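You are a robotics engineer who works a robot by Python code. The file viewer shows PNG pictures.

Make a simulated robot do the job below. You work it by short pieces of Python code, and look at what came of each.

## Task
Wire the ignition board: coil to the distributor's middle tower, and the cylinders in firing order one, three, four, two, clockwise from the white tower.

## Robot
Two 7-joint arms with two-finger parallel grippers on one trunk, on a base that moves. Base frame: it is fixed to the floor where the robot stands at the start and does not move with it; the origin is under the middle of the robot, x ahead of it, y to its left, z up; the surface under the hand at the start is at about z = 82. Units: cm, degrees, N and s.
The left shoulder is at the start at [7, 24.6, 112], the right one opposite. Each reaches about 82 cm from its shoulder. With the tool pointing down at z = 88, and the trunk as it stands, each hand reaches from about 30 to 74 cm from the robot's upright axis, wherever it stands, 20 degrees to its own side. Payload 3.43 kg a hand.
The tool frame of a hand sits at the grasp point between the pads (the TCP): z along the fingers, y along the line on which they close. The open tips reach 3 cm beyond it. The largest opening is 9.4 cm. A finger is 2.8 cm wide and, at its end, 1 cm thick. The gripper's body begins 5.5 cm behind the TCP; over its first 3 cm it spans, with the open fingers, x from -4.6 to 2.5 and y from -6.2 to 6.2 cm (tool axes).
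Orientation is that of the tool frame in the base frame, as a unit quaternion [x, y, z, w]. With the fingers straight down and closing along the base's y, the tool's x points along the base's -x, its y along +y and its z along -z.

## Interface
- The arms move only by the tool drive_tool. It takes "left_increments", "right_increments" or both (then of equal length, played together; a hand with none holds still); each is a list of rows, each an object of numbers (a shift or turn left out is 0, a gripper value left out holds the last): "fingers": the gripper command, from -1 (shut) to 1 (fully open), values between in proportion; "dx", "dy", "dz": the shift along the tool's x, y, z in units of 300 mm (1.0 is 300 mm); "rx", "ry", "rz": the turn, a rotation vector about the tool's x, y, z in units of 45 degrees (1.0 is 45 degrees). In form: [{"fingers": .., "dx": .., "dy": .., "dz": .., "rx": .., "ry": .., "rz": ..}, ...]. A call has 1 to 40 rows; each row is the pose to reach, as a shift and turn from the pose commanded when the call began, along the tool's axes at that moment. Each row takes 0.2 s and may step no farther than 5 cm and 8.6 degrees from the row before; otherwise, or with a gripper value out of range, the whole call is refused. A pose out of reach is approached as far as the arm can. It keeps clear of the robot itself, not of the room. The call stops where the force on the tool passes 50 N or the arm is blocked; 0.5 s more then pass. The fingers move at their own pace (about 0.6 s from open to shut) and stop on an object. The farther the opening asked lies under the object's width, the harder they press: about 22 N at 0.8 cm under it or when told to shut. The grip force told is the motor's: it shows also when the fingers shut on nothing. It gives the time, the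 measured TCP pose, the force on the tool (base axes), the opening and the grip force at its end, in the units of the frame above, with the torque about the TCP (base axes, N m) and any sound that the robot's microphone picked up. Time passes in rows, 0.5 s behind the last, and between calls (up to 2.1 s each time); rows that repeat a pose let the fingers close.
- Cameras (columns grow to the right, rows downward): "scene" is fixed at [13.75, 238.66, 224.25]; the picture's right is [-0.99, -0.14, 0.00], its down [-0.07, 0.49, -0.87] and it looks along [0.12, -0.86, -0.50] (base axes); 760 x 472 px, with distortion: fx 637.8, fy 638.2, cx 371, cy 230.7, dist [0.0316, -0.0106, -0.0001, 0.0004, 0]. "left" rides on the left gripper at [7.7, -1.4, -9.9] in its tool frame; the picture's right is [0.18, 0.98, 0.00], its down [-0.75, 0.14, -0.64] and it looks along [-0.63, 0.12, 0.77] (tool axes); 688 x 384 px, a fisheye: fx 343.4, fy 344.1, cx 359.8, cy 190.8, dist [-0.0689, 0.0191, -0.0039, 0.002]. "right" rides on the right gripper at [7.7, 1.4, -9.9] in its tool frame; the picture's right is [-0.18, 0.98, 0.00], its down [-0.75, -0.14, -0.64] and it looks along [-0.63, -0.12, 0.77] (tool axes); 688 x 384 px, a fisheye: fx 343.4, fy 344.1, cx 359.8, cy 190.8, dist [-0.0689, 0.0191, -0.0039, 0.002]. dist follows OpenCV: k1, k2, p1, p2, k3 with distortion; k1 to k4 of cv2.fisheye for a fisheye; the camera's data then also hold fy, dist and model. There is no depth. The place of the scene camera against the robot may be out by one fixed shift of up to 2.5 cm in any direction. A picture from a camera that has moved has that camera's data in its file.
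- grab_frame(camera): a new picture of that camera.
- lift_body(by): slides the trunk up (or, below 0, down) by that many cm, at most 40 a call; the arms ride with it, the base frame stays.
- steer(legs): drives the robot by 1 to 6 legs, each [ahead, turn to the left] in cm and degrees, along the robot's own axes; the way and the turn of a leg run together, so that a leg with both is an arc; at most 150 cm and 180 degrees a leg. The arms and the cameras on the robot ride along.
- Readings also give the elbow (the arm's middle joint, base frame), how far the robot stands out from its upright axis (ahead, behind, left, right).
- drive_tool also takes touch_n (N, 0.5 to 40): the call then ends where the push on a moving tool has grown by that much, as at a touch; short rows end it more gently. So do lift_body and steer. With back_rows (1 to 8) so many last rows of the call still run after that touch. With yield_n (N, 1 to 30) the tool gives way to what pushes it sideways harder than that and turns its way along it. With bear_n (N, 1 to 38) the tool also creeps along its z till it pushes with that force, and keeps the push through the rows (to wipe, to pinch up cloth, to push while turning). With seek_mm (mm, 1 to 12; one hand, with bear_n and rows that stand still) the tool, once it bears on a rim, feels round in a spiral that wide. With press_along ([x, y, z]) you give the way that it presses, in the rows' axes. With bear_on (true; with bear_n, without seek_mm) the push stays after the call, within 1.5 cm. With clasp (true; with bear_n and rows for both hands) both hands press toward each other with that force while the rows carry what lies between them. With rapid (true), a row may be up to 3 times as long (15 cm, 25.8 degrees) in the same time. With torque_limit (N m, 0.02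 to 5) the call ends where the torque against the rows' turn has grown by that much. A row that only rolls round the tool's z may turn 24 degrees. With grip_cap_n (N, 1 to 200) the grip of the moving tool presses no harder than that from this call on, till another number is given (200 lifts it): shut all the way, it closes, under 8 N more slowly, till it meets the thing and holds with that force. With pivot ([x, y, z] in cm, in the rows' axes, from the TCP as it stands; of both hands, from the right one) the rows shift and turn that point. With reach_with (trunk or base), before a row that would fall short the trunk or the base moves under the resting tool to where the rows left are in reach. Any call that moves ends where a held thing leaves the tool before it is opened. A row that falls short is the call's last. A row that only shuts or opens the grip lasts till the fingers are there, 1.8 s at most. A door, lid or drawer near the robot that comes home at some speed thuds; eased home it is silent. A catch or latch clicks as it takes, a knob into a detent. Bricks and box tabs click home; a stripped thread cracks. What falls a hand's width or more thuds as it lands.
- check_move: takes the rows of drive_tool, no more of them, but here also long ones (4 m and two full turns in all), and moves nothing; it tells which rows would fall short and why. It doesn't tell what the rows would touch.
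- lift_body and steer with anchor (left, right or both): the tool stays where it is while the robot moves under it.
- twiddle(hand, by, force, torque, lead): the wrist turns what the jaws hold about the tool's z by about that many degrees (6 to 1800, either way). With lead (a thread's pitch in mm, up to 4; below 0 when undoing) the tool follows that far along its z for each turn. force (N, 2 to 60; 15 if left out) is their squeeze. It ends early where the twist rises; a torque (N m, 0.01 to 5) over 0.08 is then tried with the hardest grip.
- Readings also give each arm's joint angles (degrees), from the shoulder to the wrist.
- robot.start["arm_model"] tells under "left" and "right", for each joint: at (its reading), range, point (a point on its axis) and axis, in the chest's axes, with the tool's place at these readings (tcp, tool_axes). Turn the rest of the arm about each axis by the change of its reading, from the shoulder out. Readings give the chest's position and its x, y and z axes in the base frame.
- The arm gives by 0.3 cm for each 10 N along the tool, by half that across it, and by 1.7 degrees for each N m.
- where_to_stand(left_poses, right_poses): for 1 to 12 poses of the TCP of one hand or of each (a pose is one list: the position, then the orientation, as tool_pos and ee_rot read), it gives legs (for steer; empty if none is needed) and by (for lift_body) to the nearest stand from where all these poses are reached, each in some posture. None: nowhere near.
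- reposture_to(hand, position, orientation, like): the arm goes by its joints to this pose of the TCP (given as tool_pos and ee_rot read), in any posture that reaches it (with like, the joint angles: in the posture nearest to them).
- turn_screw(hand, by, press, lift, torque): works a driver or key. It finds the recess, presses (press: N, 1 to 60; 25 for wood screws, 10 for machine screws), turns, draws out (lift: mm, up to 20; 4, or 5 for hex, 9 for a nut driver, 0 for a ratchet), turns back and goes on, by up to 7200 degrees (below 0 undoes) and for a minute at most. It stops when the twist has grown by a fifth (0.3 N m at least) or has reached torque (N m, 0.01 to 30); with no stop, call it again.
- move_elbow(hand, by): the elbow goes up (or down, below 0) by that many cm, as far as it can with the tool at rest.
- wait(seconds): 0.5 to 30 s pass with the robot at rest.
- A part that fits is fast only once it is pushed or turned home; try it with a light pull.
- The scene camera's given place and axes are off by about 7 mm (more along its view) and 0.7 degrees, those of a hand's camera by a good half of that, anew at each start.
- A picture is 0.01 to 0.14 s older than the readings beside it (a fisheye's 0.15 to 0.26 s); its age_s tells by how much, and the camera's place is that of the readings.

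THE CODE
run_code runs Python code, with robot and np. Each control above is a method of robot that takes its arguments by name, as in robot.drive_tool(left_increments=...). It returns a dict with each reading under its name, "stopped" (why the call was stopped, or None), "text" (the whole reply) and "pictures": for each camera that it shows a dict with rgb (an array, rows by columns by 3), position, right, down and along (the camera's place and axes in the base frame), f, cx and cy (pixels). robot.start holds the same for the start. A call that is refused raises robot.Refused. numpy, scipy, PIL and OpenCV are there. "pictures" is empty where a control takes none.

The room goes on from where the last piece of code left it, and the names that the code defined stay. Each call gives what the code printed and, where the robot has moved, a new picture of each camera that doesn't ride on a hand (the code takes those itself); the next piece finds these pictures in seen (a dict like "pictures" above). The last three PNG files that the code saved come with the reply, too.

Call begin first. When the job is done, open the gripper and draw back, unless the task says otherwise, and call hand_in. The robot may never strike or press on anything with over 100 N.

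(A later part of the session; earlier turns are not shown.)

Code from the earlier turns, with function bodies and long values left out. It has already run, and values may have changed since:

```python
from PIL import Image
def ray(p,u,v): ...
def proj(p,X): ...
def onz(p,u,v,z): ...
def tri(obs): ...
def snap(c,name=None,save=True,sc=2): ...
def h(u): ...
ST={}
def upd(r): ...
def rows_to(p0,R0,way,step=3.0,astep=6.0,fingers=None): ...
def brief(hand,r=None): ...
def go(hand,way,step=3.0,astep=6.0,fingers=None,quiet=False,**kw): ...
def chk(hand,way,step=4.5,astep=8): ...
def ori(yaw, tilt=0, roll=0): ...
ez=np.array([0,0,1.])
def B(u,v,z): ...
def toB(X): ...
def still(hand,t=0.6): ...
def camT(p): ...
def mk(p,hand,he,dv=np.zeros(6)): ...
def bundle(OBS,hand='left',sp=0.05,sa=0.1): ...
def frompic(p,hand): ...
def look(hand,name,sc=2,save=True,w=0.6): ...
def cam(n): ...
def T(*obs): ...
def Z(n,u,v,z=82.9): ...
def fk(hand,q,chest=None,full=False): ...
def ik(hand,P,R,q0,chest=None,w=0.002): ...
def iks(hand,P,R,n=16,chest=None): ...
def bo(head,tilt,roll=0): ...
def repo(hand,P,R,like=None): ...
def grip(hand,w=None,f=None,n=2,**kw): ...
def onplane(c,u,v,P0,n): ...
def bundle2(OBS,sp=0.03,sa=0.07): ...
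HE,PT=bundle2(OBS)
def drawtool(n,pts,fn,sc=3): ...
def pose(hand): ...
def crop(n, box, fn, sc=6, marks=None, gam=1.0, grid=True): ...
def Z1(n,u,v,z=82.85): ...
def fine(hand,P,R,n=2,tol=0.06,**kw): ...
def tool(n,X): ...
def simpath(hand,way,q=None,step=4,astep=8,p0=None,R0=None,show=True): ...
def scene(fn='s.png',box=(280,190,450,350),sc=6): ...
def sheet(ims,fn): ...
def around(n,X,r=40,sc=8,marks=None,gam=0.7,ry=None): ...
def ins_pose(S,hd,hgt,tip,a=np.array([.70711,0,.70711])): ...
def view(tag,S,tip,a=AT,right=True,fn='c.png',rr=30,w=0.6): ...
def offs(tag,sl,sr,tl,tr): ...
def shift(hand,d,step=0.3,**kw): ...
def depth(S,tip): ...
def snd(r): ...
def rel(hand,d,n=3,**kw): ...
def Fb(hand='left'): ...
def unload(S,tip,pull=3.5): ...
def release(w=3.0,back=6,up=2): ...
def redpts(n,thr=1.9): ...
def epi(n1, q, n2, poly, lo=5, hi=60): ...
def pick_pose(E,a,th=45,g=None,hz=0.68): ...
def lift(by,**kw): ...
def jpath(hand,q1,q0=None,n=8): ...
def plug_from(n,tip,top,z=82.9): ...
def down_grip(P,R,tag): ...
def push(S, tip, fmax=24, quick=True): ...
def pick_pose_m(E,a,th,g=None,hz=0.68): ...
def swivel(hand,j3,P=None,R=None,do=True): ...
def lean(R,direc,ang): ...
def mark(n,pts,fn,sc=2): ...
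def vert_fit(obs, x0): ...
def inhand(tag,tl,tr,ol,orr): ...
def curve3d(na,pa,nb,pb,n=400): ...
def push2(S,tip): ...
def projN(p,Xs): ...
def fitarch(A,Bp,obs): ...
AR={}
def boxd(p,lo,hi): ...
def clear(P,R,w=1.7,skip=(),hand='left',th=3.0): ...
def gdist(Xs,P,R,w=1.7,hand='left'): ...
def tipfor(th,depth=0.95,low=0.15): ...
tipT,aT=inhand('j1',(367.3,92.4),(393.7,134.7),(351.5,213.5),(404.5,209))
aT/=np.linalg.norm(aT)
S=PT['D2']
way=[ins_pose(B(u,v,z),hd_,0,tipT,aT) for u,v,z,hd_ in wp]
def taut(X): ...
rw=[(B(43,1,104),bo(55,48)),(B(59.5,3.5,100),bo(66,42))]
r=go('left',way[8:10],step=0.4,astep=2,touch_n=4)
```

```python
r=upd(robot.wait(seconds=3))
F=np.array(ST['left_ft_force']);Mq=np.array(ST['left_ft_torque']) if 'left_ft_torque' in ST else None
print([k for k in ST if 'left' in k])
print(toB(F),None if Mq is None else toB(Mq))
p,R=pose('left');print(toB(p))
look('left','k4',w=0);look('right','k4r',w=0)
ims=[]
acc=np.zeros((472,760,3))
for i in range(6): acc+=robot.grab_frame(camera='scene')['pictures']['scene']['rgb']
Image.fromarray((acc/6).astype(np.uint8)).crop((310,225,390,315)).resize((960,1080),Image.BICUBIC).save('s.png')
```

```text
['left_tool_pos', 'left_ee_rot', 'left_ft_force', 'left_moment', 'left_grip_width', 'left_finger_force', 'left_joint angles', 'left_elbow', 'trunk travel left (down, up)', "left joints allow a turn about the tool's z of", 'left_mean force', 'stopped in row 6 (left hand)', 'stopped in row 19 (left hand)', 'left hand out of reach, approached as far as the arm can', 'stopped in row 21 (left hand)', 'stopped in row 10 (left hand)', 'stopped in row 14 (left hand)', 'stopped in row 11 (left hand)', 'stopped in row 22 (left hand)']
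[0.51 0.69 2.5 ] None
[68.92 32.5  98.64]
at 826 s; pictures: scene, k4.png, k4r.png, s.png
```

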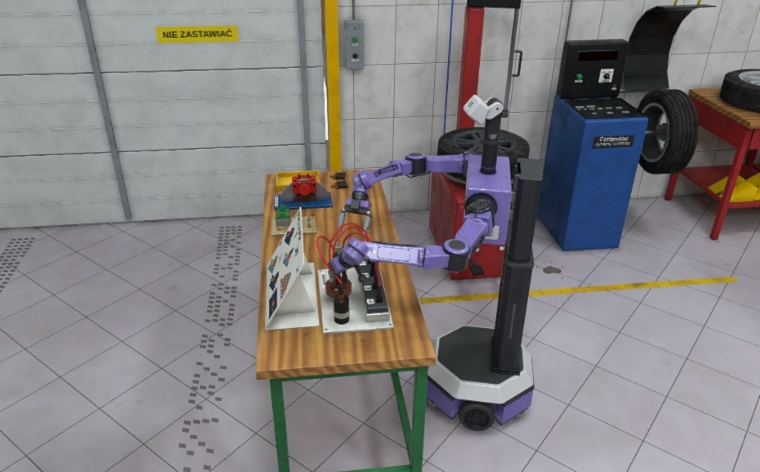

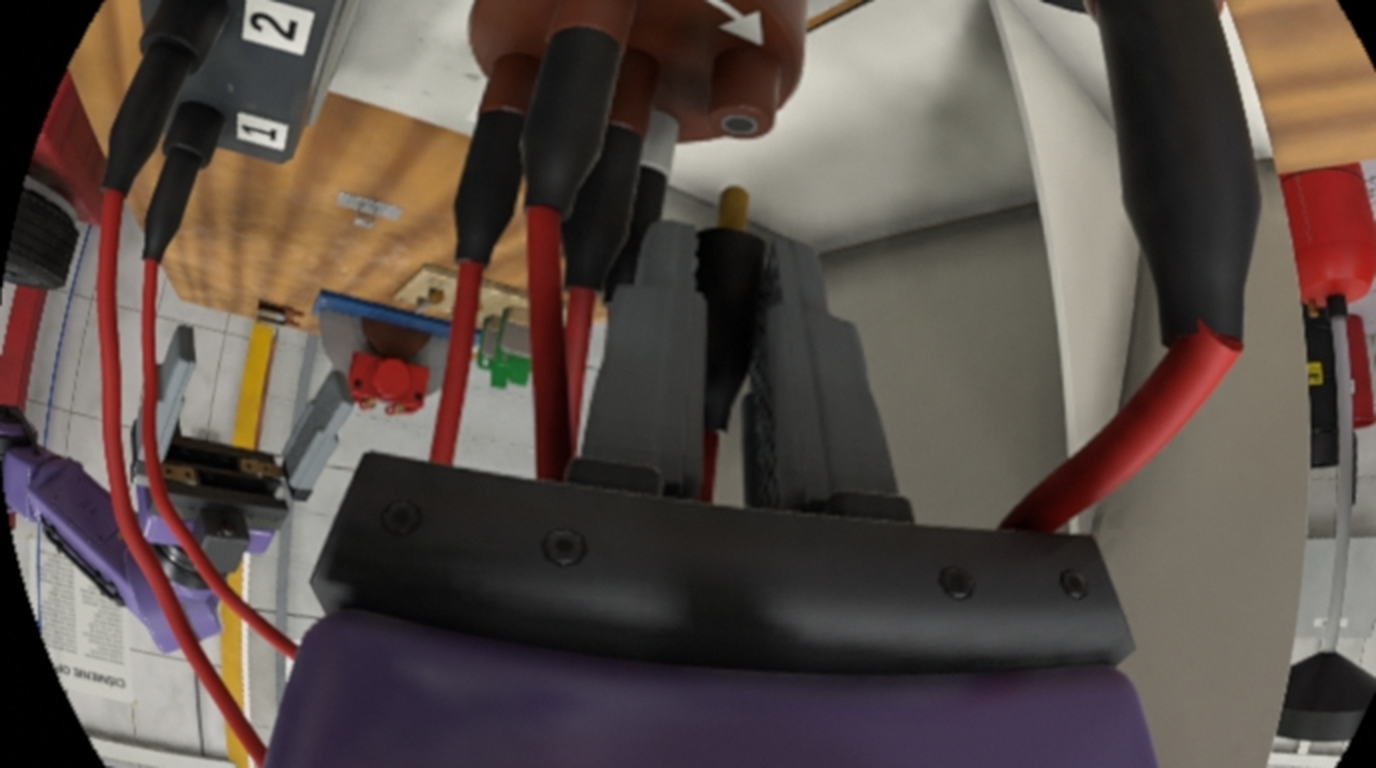

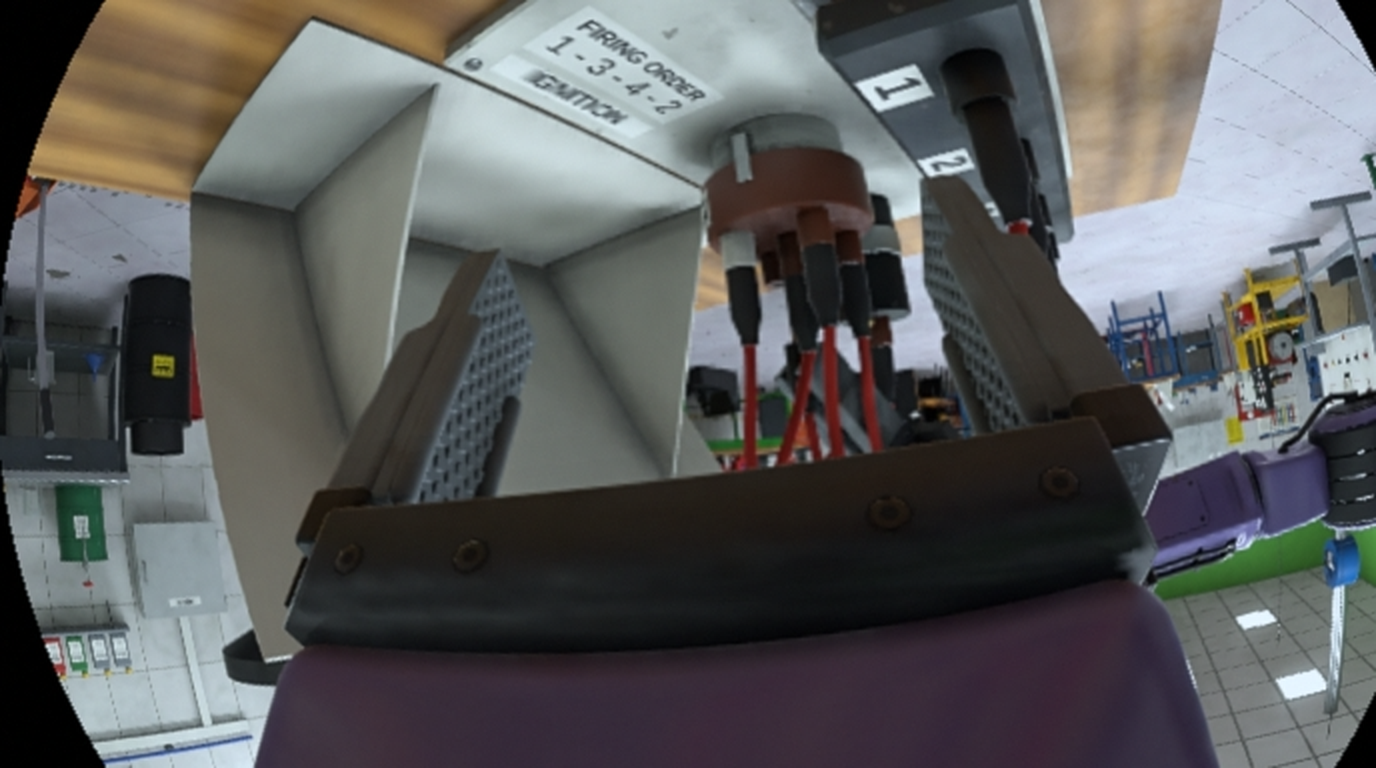

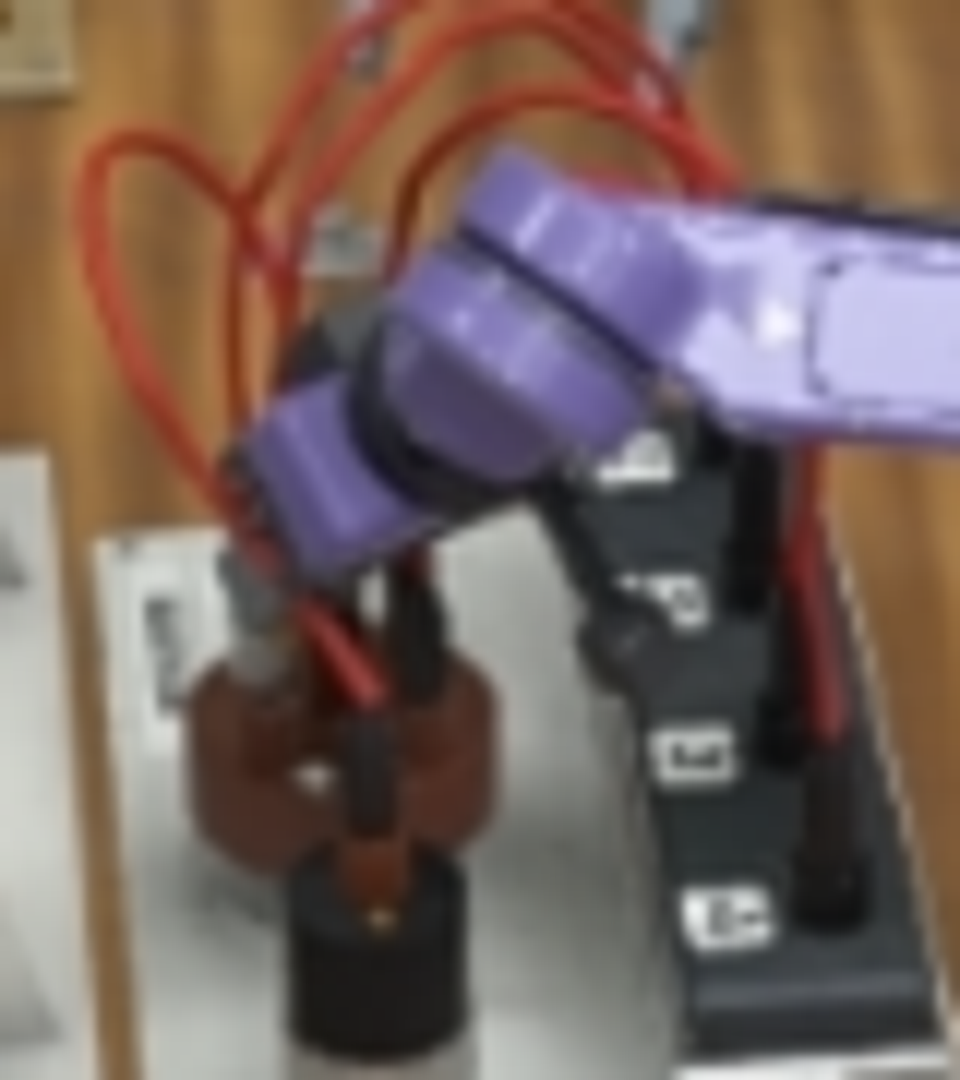

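```python
r=go('left',[way[8],way[7]],step=0.5,astep=2,touch_n=6)
look('left','k5');scene(box=(290,190,440,340));print(Fb())
def rigid(P,R,w):
    out={}
    for k in ['W','M','D3','D4','C','P4']:
        zz=np.linspace(-1,4.4,10);rr=np.where(zz>3.2,0.85-(zz-3.2)*0.35,0.85)
        out[k]=min(gdist((PT[k]+z*ez)[None],P,R,w)[0]-r for z,r in zip(zz,rr))
    return out
for s in (10,8,6,4,2,0):
    best=[]
    for hd_ in (-56,-52,-48):
        for lat in (-1.5,-1,-0.5,0,0.5):
            if s==0 and lat!=0: continue
            for zt in (93,94.5,96):
                if s==0 and zt!=93: continue
                f_=B(np.cos(np.radians(-52)),np.sin(np.radians(-52)),0);l_=np.cross(ez,f_)
                X=S-s*f_+lat*l_;X[2]=zt
                P,R=ins_pose(X,hd_,0,tipT,aT);rg=rigid(P,R,1.65)
                dC=gdist(AR['C'],P,R,1.65)[0]-0.35;d4=gdist(AR['4'],P,R,1.65)[0]-0.35
                best.append((round(min(min(rg.values()),dC,d4+1.5),2),hd_,lat,zt,round(min(rg.values()),1),min(rg,key=rg.get),round(dC,1),round(d4,1)))
    best.sort(reverse=True);print(s,[tuple(float(x) if not isinstance(x,str) else x for x in b) for b in best[:3]])
```

```text
left pos [ 52.25  54.53 100.88] F [0.4, 0.0, 0.2] M [0.02, 0.04, -0.04] w 1.56 gf 22.5 J [81.8, 87.4, 105.5, 76.0, -32.6, -87.3, -31.9] stop: None
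   > left joints allow a turn about the tool's z of: [140.0, -200.0]
   err 0.44 cm 0.5 deg
[-1.03 -0.33  0.  ]
10 [(3.48, -48.0, -1.0, 96.0, 3.6, 'C', 3.5, 2.3), (3.45, -48.0, -1.5, 96.0, 4.1, 'C', 3.7, 2.0), (3.29, -52.0, -1.5, 96.0, 3.9, 'C', 3.3, 2.4)]
8 [(2.19, -48.0, -1.5, 93.0, 3.2, 'D4', 2.3, 0.7), (2.15, -48.0, -1.5, 94.5, 3.6, 'C', 2.1, 1.1), (2.0, -48.0, -1.5, 96.0, 3.8, 'C', 2.0, 1.4)]
6 [(1.57, -48.0, -1.5, 94.5, 2.3, 'D4', 1.6, 0.9), (1.48, -52.0, -1.5, 93.0, 1.5, 'D4', 1.5, 1.2), (1.4, -48.0, -1.5, 93.0, 1.4, 'D4', 1.8, 1.1)]
4 [(1.11, -48.0, -1.0, 94.5, 1.2, 'D4', 1.1, -0.2), (0.97, -48.0, -0.5, 93.0, 1.0, 'D4', 1.0, 0.3), (0.95, -52.0, -1.5, 94.5, 1.1, 'D4', 1.1, -0.6)]
2 [(0.54, -48.0, -0.5, 93.0, 0.5, 'D4', 0.6, -1.0), (0.18, -48.0, -0.5, 94.5, 1.0, 'D4', 0.2, -1.1), (0.17, -52.0, -1.0, 94.5, 0.6, 'D4', 0.2, -1.3)]
0 [(0.4, -48.0, 0.0, 93.0, 0.7, 'M', 0.6, -1.1), (0.13, -52.0, 0.0, 93.0, 0.7, 'M', 0.1, -1.0), (-0.45, -56.0, 0.0, 93.0, 0.7, 'M', -0.4, -0.9)]
at 830 s; pictures: scene, k5.png, s.png
```

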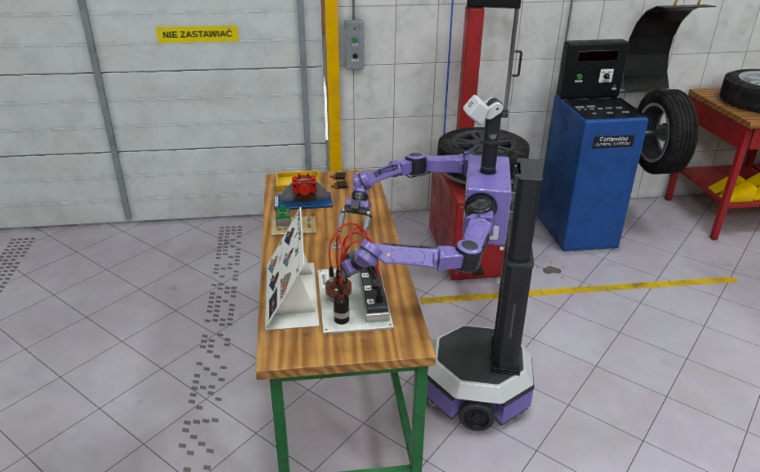

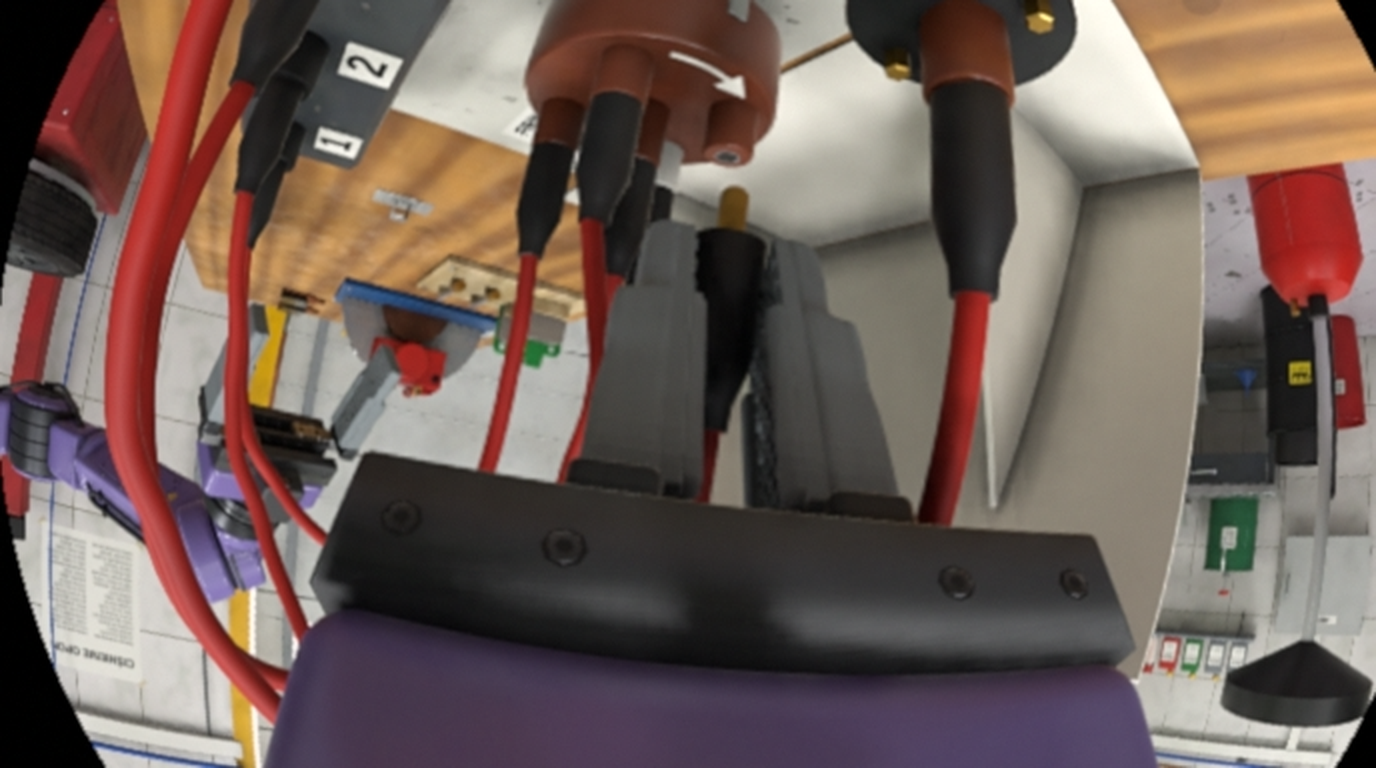

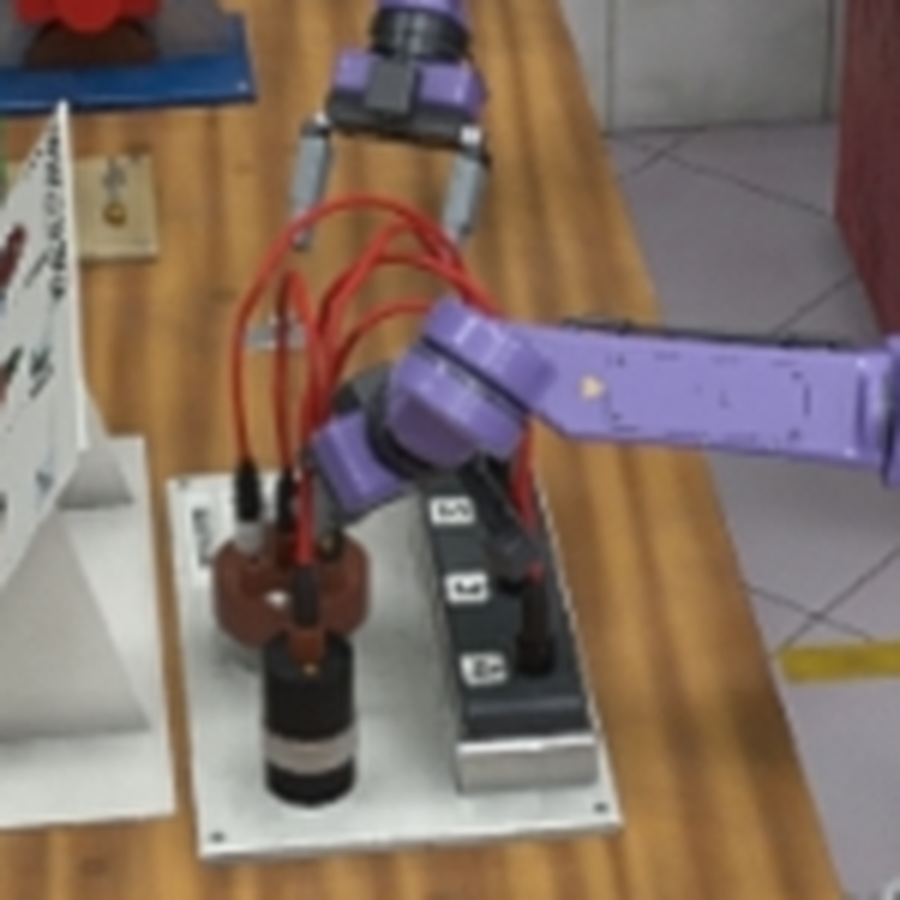

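```python
f_=B(np.cos(np.radians(-52)),np.sin(np.radians(-52)),0);l_=np.cross(ez,f_)
def wpt(s,lat,zt,hd_):
    X=S-s*f_+lat*l_;X[2]=zt;return ins_pose(X,hd_,0,tipT,aT)
print('now',(depth(S,tipT)))
W2=[(8.5,-0.8,96,-54),(8,-1.5,95,-48),(6,-1.4,94.2,-48),(4,-0.7,93.3,-48),(2,-0.35,93,-48),(0,0,92.4,-49),(0,0,91.3,-49),(0,0,89.9,-49)]
way2=[wpt(*w_) for w_ in W2]
for w_,(P,R) in zip(W2,way2):
    print(w_,clear(P,R,1.65,th=2.5))
for hd_ in (-48,-50,-52,-54):
    print(hd_,clear(*wpt(0,0,89.9,hd_),2.1,th=2))
q=simpath('left',way2)
```

```text
now [-4.11  6.11  4.76]
(8.5, -0.8, 96, -54) | aC 1.4(rail)
(8, -1.5, 95, -48) | a4 1.2(rail) aC 2.1(rail)
(6, -1.4, 94.2, -48) D4 2.1(tip) | a4 0.9(tip) aC 1.5(rail)
(4, -0.7, 93.3, -48) D4 0.9(tip) C 2.2(rail) P4 2.3(cam) | a4 0.2(fing) aC 1.1(house)
(2, -0.35, 93, -48) M 1.1(tip) D4 0.7(tip) C 1.8(rail) P4 2.5(cam) | a4 -0.9(motor) aC 0.4(house)
(0, 0, 92.4, -49) W 2.1(tip) M 0.7(tip) D4 0.9(fing) | a4 -1.0(rail) aC 0.6(fing) a1 2.3(tip)
(0, 0, 91.3, -49) W 1.9(tip) M 0.5(fing) D4 0.5(fing) C 1.9(rail) | a4 -0.9(rail) aC 0.7(fing)
(0, 0, 89.9, -49) W 1.9(tip) M 0.2(fing) D4 0.3(fing) C 1.5(rail) P4 2.3(cam) | a4 -0.5(rail) aC 0.9(ball)
-48 W 1.7(tip) M 0.0(fing) D4 0.1(fing) C 1.5(rail) | a4 -0.6(motor) aC 1.1(fing)
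-50 W 1.8(tip) M 0.1(fing) D4 0.2(fing) C 1.4(rail) | a4 -0.5(rail) aC 0.8(ball)
-52 W 1.8(tip) M 0.1(fing) D4 0.3(fing) C 1.3(house) | a4 -0.4(rail) aC 0.4(ball)
-54 W 1.9(tip) M 0.2(fing) D4 0.4(fing) C 1.1(house) | a4 -0.4(rail) aC 0.1(ball)
[ 63.35  37.87 100.74] [ 81.  94. 105.  85. -36. -81. -28.] maxerr 0.00 maxstep 9 elbow [ 23.  49. 112.]
[62.97 36.92 99.74] [ 80.  96. 104.  92. -42. -73. -22.] maxerr 0.00 maxstep 8 elbow [ 21.  50. 112.]
[64.28 35.41 98.94] [ 80.  93. 103.  91. -44. -71. -21.] maxerr 0.00 maxstep 3 elbow [ 23.  49. 111.]
[66.06 34.26 98.04] [ 79.  90. 103.  88. -46. -70. -21.] maxerr 0.00 maxstep 4 elbow [ 25.  49. 111.]
[67.57 32.9  97.74] [ 80.  86. 103.  85. -47. -69. -20.] maxerr 0.00 maxstep 4 elbow [ 26.  48. 111.]
[69.1  31.56 97.14] [ 79.  82. 103.  82. -48. -69. -21.] maxerr 0.00 maxstep 4 elbow [ 28.  47. 110.]
[69.1  31.56 96.04] [ 78.  82. 102.  82. -48. -67. -22.] maxerr 0.00 maxstep 2 elbow [ 28.  47. 110.]
[69.1  31.56 94.64] [ 77.  82. 102.  82. -48. -65. -24.] maxerr 0.00 maxstep 2 elbow [ 28.  47. 110.]
at 830 s; pictures: none, as the robot has not moved
```

```python
r=go('left',way2[:2],step=0.5,astep=1.5,touch_n=4)
if not r['stopped']: r=go('left',way2[2:5],step=0.3,astep=1.5,touch_n=3)
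look('left','k6');scene(box=(290,190,440,340));print(Fb(),ST['left_mean force'],ST['left_moment'])
```

```text
left pos [50.42 53.   99.94] F [0.2, 0.8, 0.3] M [-0.02, 0.0, 0.01] w 1.56 gf 22.2 J [80.9, 95.8, 103.4, 90.5, -41.9, -74.1, -22.3] stop: None
   > left joints allow a turn about the tool's z of: [150.0, -190.0]
   err 0.20 cm 0.4 deg
left pos [56.01 50.26 97.8 ] F [-0.3, 1.7, -0.7] M [-0.01, -0.02, 0.01] w 1.56 gf 22.1 J [81.1, 85.9, 101.3, 85.1, -47.5, -68.9, -20.3] stop: None
   > left joints allow a turn about the tool's z of: [150.0, -190.0]
   err 0.17 cm 0.3 deg
[-0.19  1.51  0.4 ] [-0.05, 0.8, 0.24] [-0.03, 0.0, 0.0]
at 838 s; pictures: scene, k6.png, s.png
```

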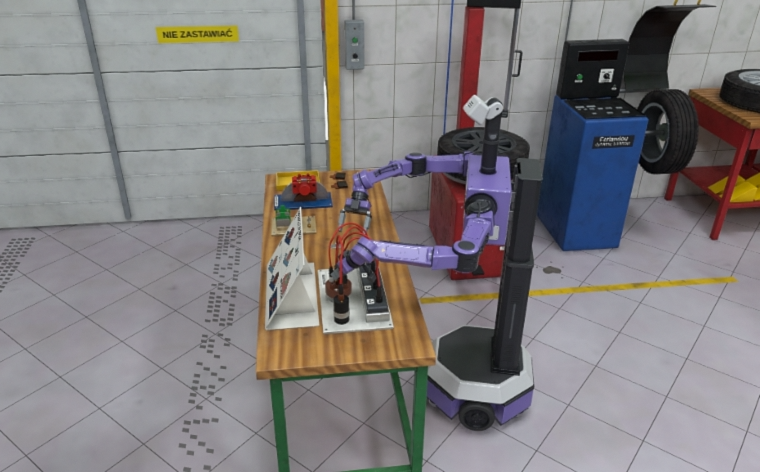

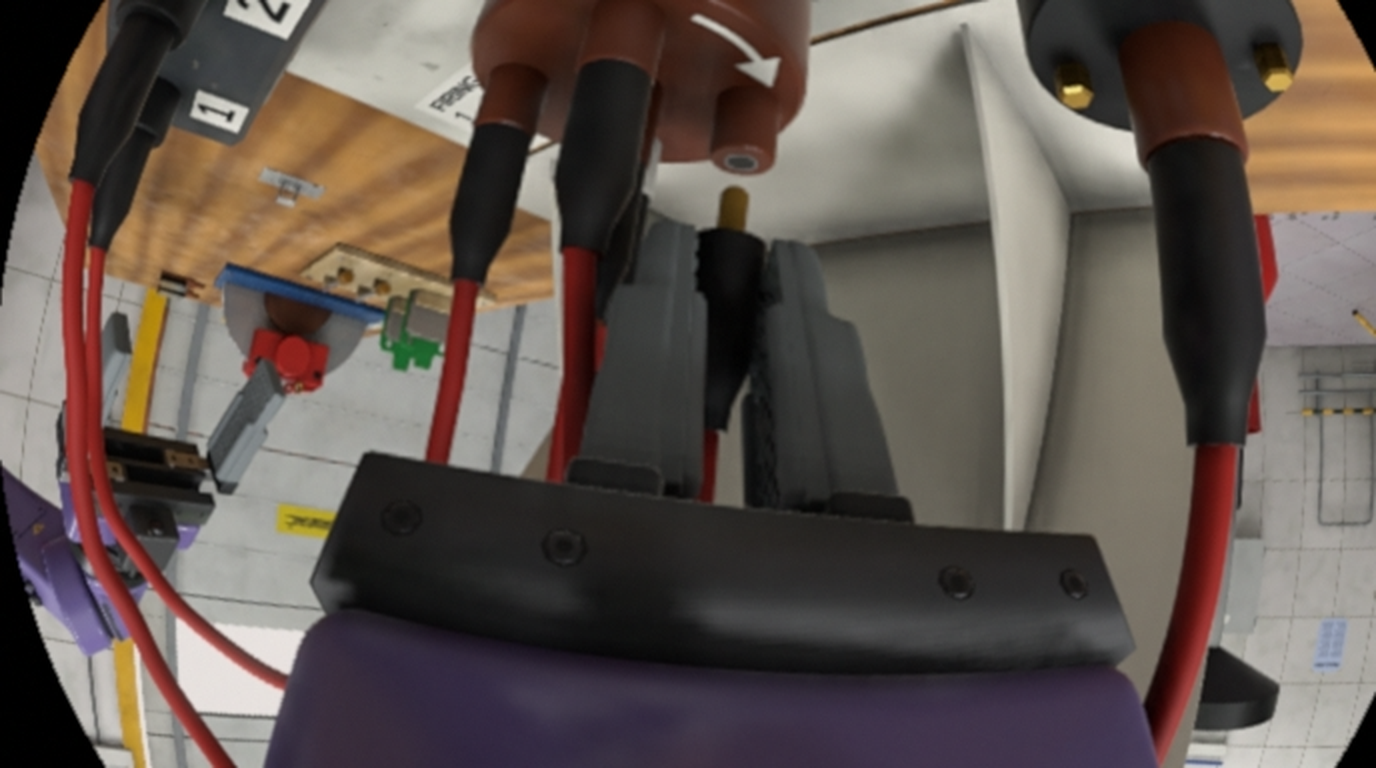

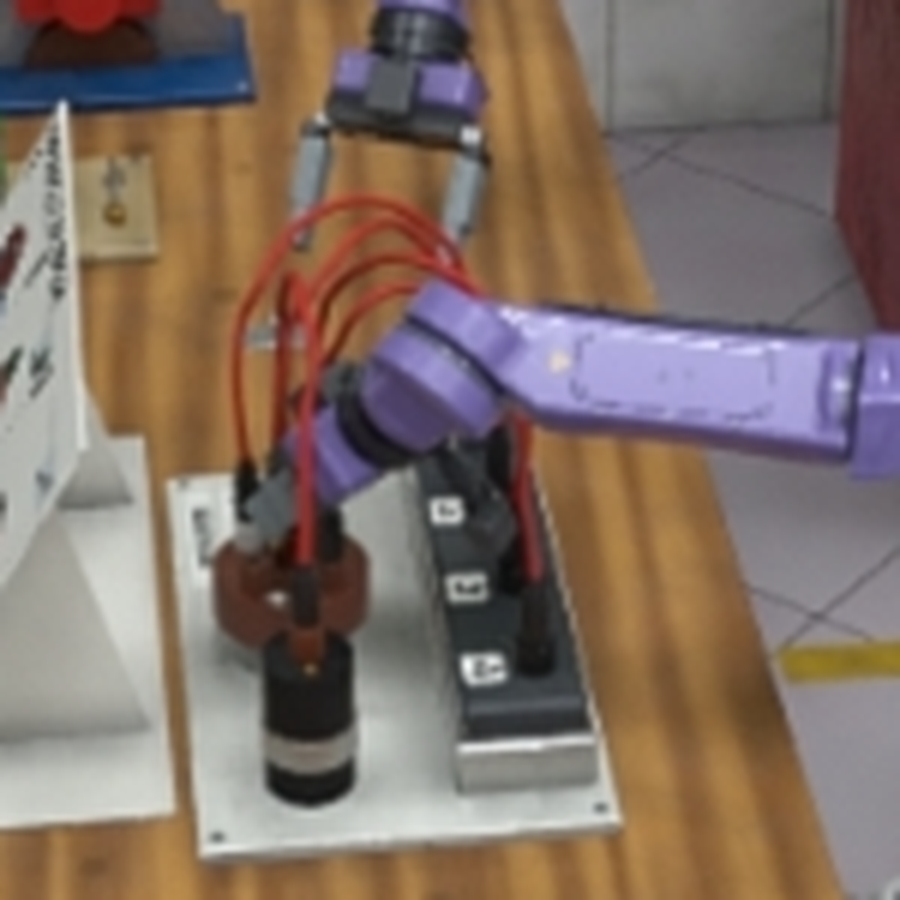

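```python
rw=[(B(63.2,2.3,100),bo(68,42))]
if 'every row' in chk('right',rw)['text']: go('right',rw,step=1.5)
r=go('left',wpt(0,0,92.15,-51),step=0.25,astep=0.6,touch_n=3)
view('k7',S,tipT,aT,rr=20);print(ST['left_mean force'],ST['left_moment'])
```

```text
1 every row is in reach
right pos [60.02 19.69 99.71] F [0.0, -0.1, 0.5] M [0.01, 0.01, 0.0] w 9.34 gf 0.1 J [88.5, -10.6, 101.2, 39.7, -53.9, -73.0, -19.3] stop: None
   > right joints allow a turn about the tool's z of: [200.0, -150.0]
   err 0.24 cm 0.2 deg
left pos [57.99 49.61 96.84] F [-0.5, 0.2, -0.1] M [-0.01, -0.02, -0.04] w 1.56 gf 21.3 J [81.1, 81.0, 100.6, 79.6, -45.5, -70.1, -24.0] stop: None
   > left joints allow a turn about the tool's z of: [150.0, -190.0]
   err 0.18 cm 0.3 deg
tip-socket (bench) [0.15 0.03 0.74] axis [-0. -0. -1.] F [-0.37  0.52 -0.2 ] socket px [366.26  76.98] tip px [366.92  91.39]
[-0.27, 0.06, -0.21] [0.02, -0.05, -0.03]
at 843 s; pictures: scene, c.png
```

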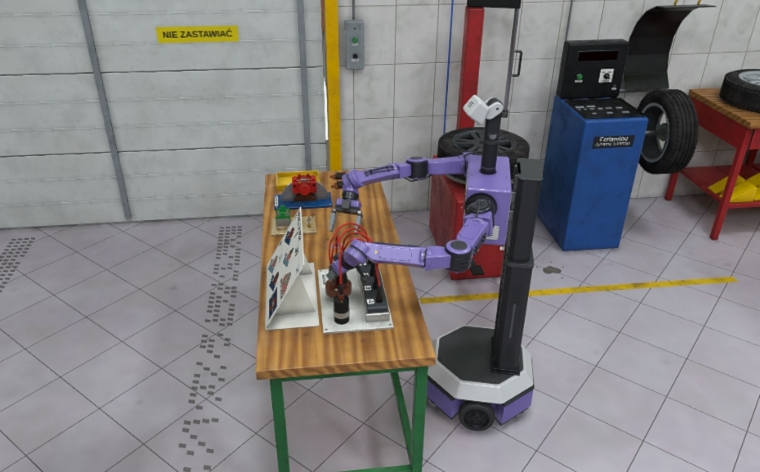

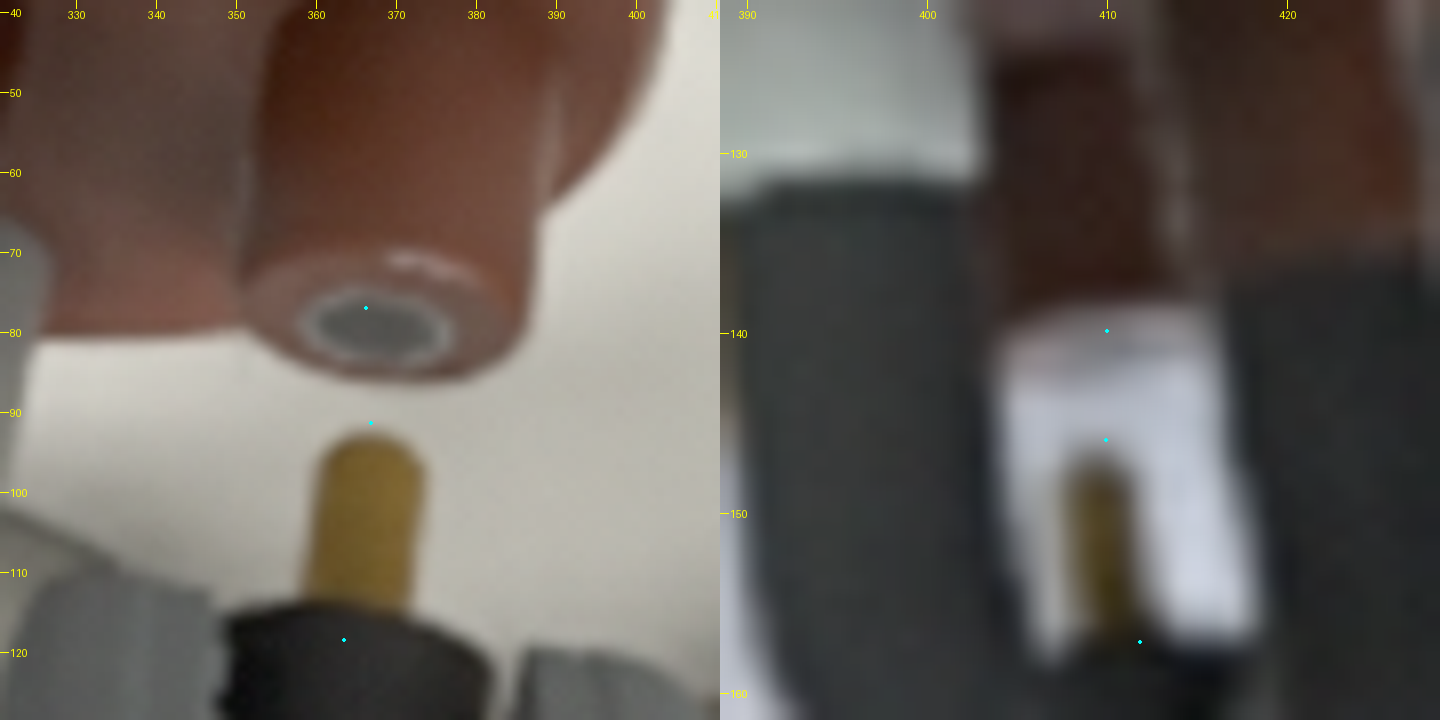

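```python
d=offs('k7',(368.0,78.8),(410.2,140.2),(367.2,92.6),(409.2,146.4))
shift('left',[d[0],d[1],-0.35])
view('k8',S,tipT,aT,rr=20);print(ST['left_mean force'],ST['left_moment'])
```

```text
socket [70.32 30.31 91.36] tip [70.52 30.21 92.08] socket-tip [-0.2   0.09 -0.72] [array([-0.3, -0.9]), array([-0.2,  0.3])] [array([0.1, 0.3]), array([ 0. , -0.1])]
left pos [57.82 49.52 96.43] F [-0.7, -0.3, 0.4] M [0.0, -0.01, -0.04] w 1.56 gf 21.6 J [80.7, 81.4, 100.3, 80.0, -45.6, -69.4, -24.4] stop: None
   > left joints allow a turn about the tool's z of: [150.0, -200.0]
   err 0.13 cm 0.1 deg
tip-socket (bench) [-0.14  0.11  0.47] axis [-0. -0. -1.] F [0.1 0.7 0. ] socket px [368.26  84.55] tip px [366.92  91.39]
[0.09, 0.49, -0.32] [0.01, 0.02, 0.0]
at 844 s; pictures: scene, c.png
```

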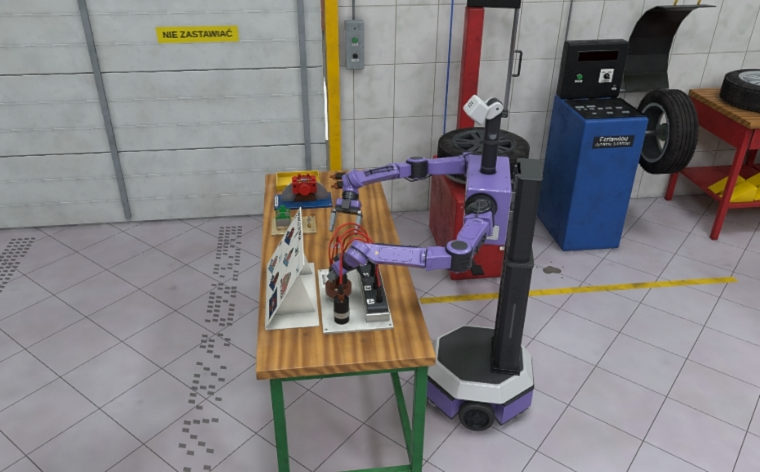

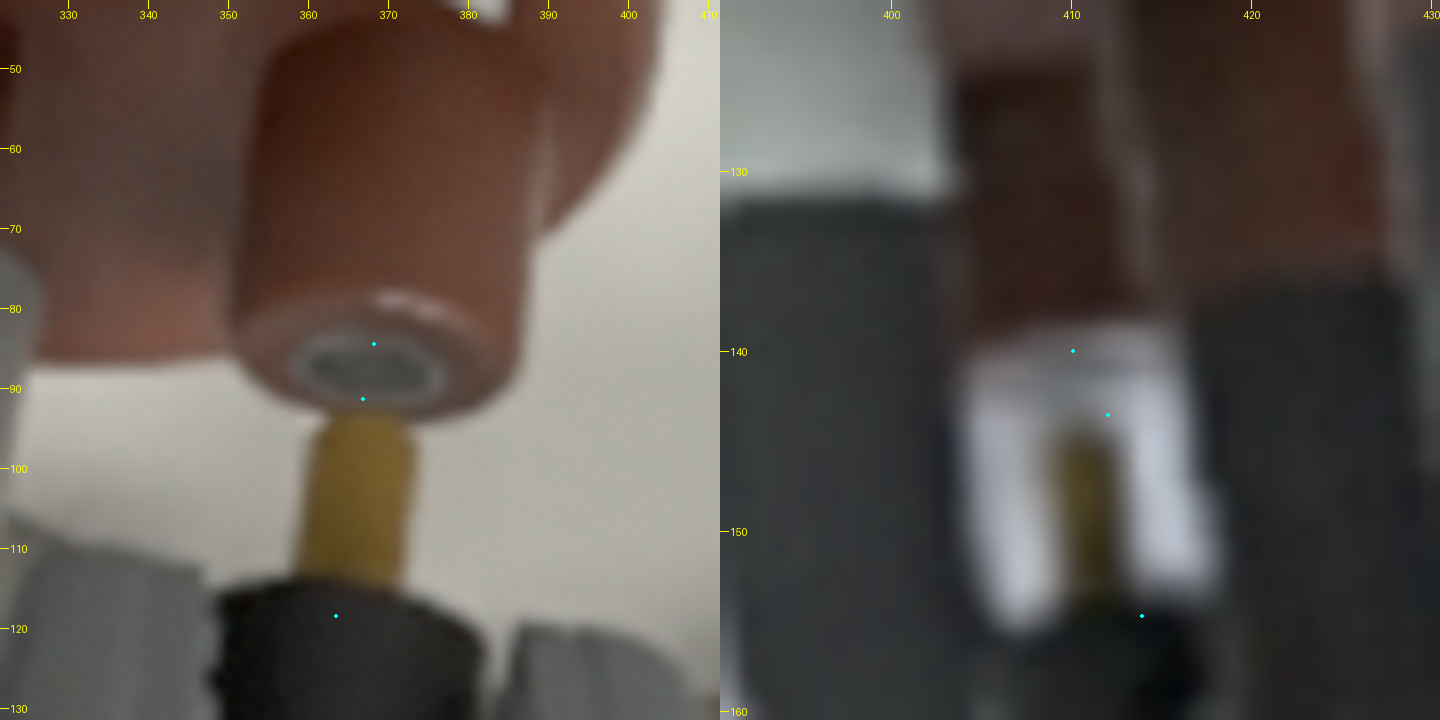

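```python
ok=push2(S,tipT)
view('k9',S,tipT,aT,rr=20);look('left','k10',w=0);print(ST['left_mean force'],ST['left_moment'])
```

```text
left pos [57.56 49.57 95.25] F [0.9, 1.6, 0.4] M [0.07, -0.03, 0.05] w 1.56 gf 22.1 J [80.1, 81.5, 99.2, 80.2, -45.6, -67.3, -25.9] stop: stopped in row 21 (left hand): the force on the tool changed by as much as was asked; the commanded pose now lies on the row's line, as far along as the tool got
   > left joints allow a turn about the tool's z of: [140.0, -200.0]
   > stopped in row 21 (left hand): the force on the tool changed by as much as was asked; the commanded pose now lies on the row's line, as far along as the tool got
   err 0.74 cm 0.1 deg
guard [-0.14  0.05 -0.69] [1.31 1.29 0.4 ]
   [-0.06  0.06 -0.67] [-1.51  2.72  5.2 ] []
   [-0.05  0.05 -0.81] [0.06 1.65 7.6 ] []
   [-0.13  0.1  -0.87] [0.26 1.28 9.7 ] []
   [-0.03  0.18 -0.94] [-0.23  0.27 12.5 ] []
   [-0.13  0.04 -1.18] [ 0.48 -1.59  9.8 ] ['heard: snap']
  home [-0.05  0.02 -1.35] [ 1.  -0.5 10.6] []
True [-0.05  0.02 -1.35] [ 1.  -0.5 10.6]
tip-socket (bench) [-0.06  0.02 -1.36] axis [ 0.01 -0.01 -1.  ] F [ 1.85  0.3  12.  ] socket px [364.14 117.74] tip px [366.92  91.39]
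[0.49, -0.01, 11.33] [-0.13, -0.22, -0.03]
at 854 s; pictures: scene, c.png, k10.png
```

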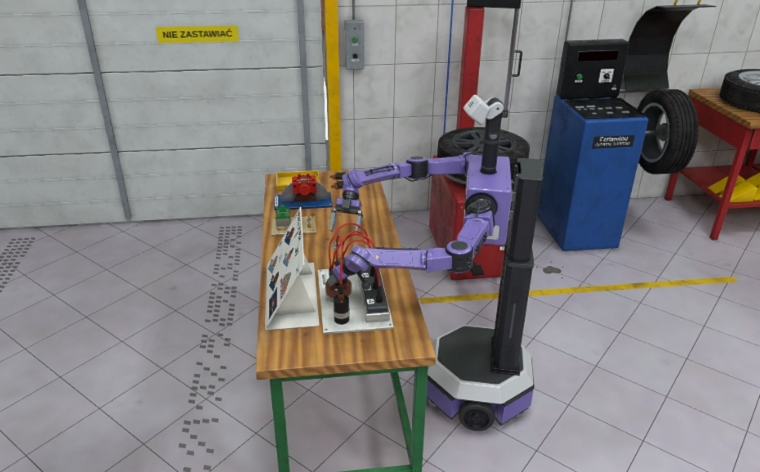

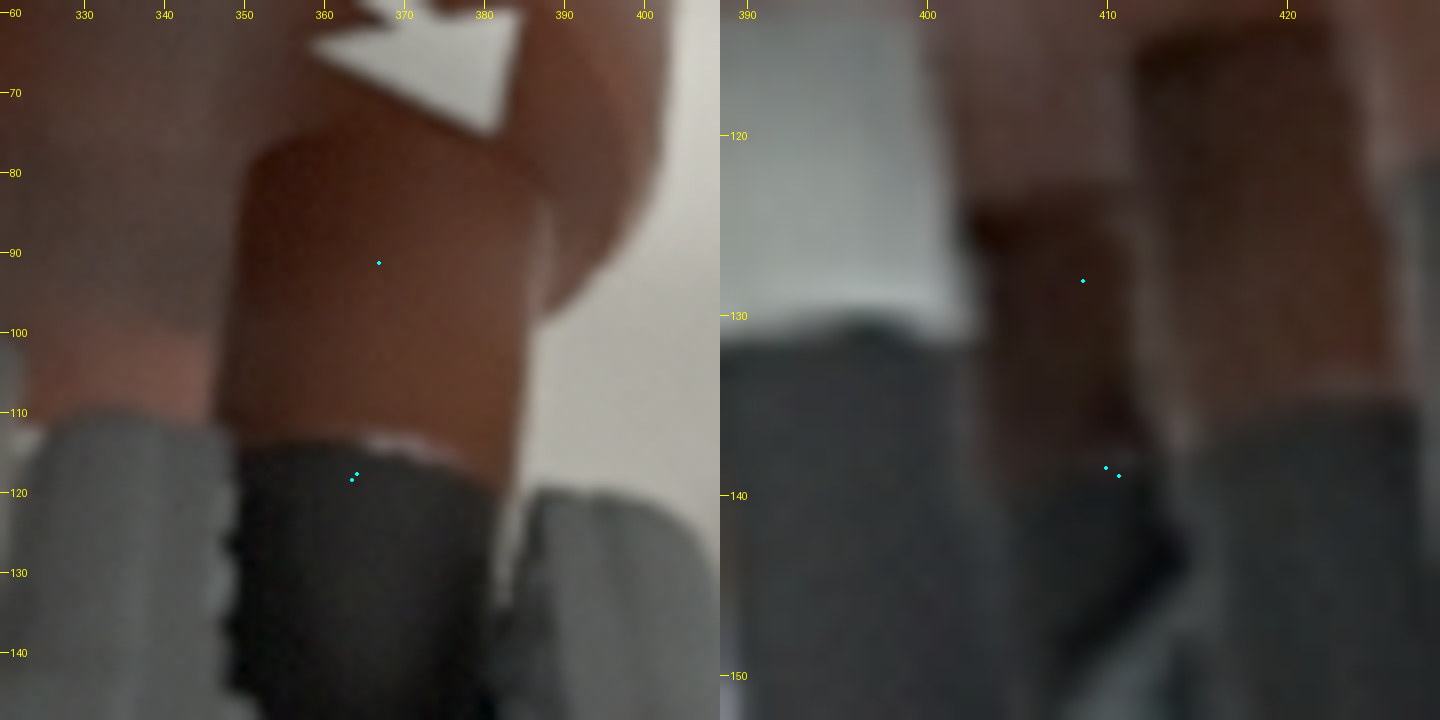

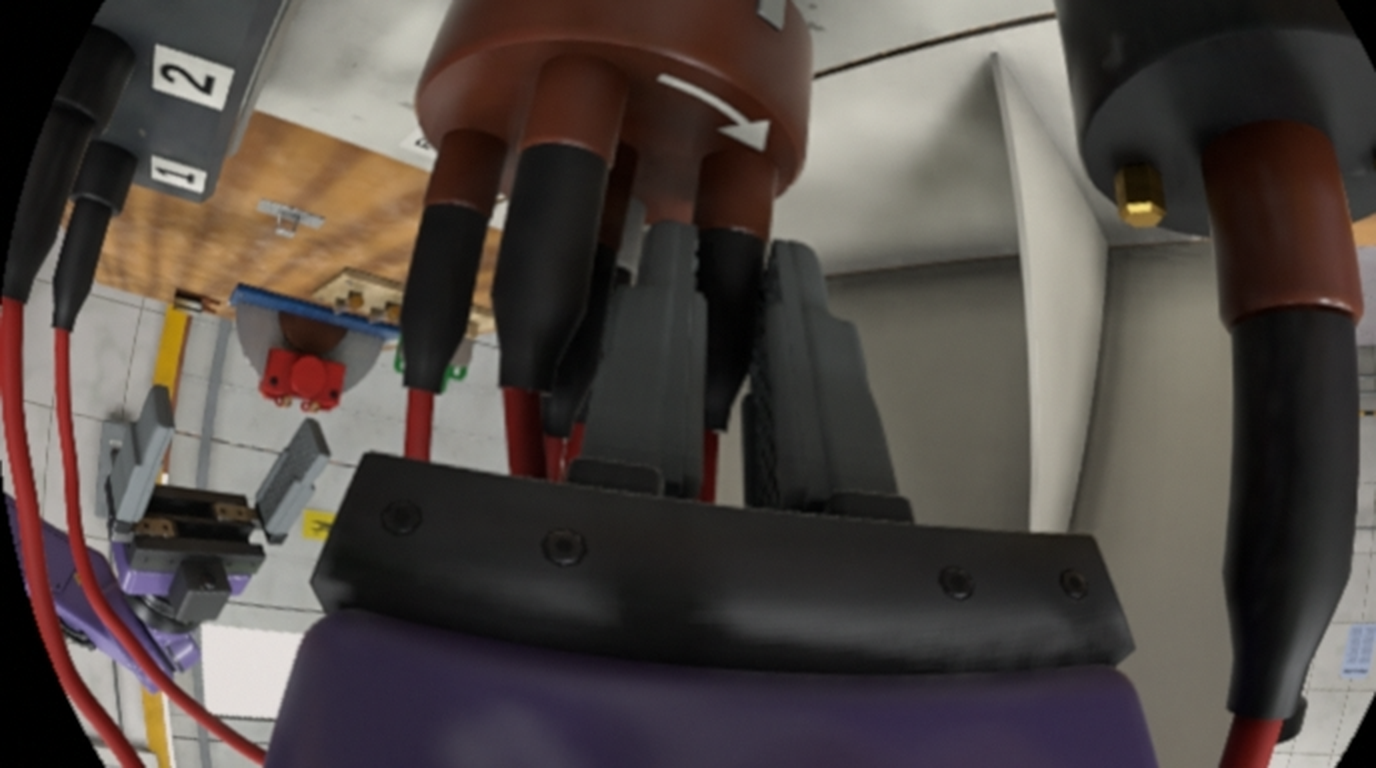

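```python
r=rel('left',[0,0,-0.25]);print(depth(S,tipT),Fb(),snd(r))
unload(S,tipT)
grip('left',2.15)
print(Fb())
out=[wpt(1.0,0,91.3,-50),wpt(2.2,-0.2,92.8,-48),way2[3],way2[2],way2[1]]
for P,R in out: print(clear(P,R,2.15,th=1.2))
r=go('left',out,step=0.35,astep=1.5,touch_n=4)
look('left','l1');scene(box=(290,190,440,340));print(Fb(),snd(r))
```

```text
[-0.11  0.1  -1.32] [ 1.66  0.36 14.3 ] []
   [-0.1   0.01 -1.43] [-1.4  -1.26  7.9 ] []
   [-0.01 -0.   -1.36] [ 0.05 -1.99 -0.7 ] []
   [-0.12  0.21 -1.4 ] [ 0.81 -1.17 -5.9 ] []
pull [-0.11  0.21 -1.4 ] [-0.1  -1.43 -7.  ]
rest [-0.12  0.22 -1.4 ] [-3.75 -1.84 -3.6 ] []
left pos [57.74 49.66 94.62] F [-0.3, -0.4, 0.5] M [0.0, 0.01, -0.01] w 2.18 gf 0.1 J [80.2, 81.1, 98.2, 79.4, -44.9, -67.1, -27.1] stop: None
   > left joints allow a turn about the tool's z of: [140.0, -200.0]
[-0.4 -0.3  0.5]
M 0.5(tip) D4 0.2(fing) | a4 -0.5(motor) aC 0.6(house)
M 1.1(tip) D4 0.6(tip) | a4 -0.6(motor) aC 0.4(house)
D4 0.7(tip) | a4 0.1(tip) aC 1.1(house)
| a4 0.9(tip)
| a4 1.2(rail)
left pos [50.48 52.86 99.63] F [0.4, -0.3, -0.1] M [-0.03, 0.01, 0.0] w 2.18 gf 0.0 J [85.3, 96.2, 99.0, 91.4, -43.0, -73.0, -22.1] stop: None
   > left joints allow a turn about the tool's z of: [150.0, -190.0]
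   err 0.13 cm 0.2 deg
[-0.18  0.47 -1.  ] []
at 867 s; pictures: scene, l1.png, s.png
```

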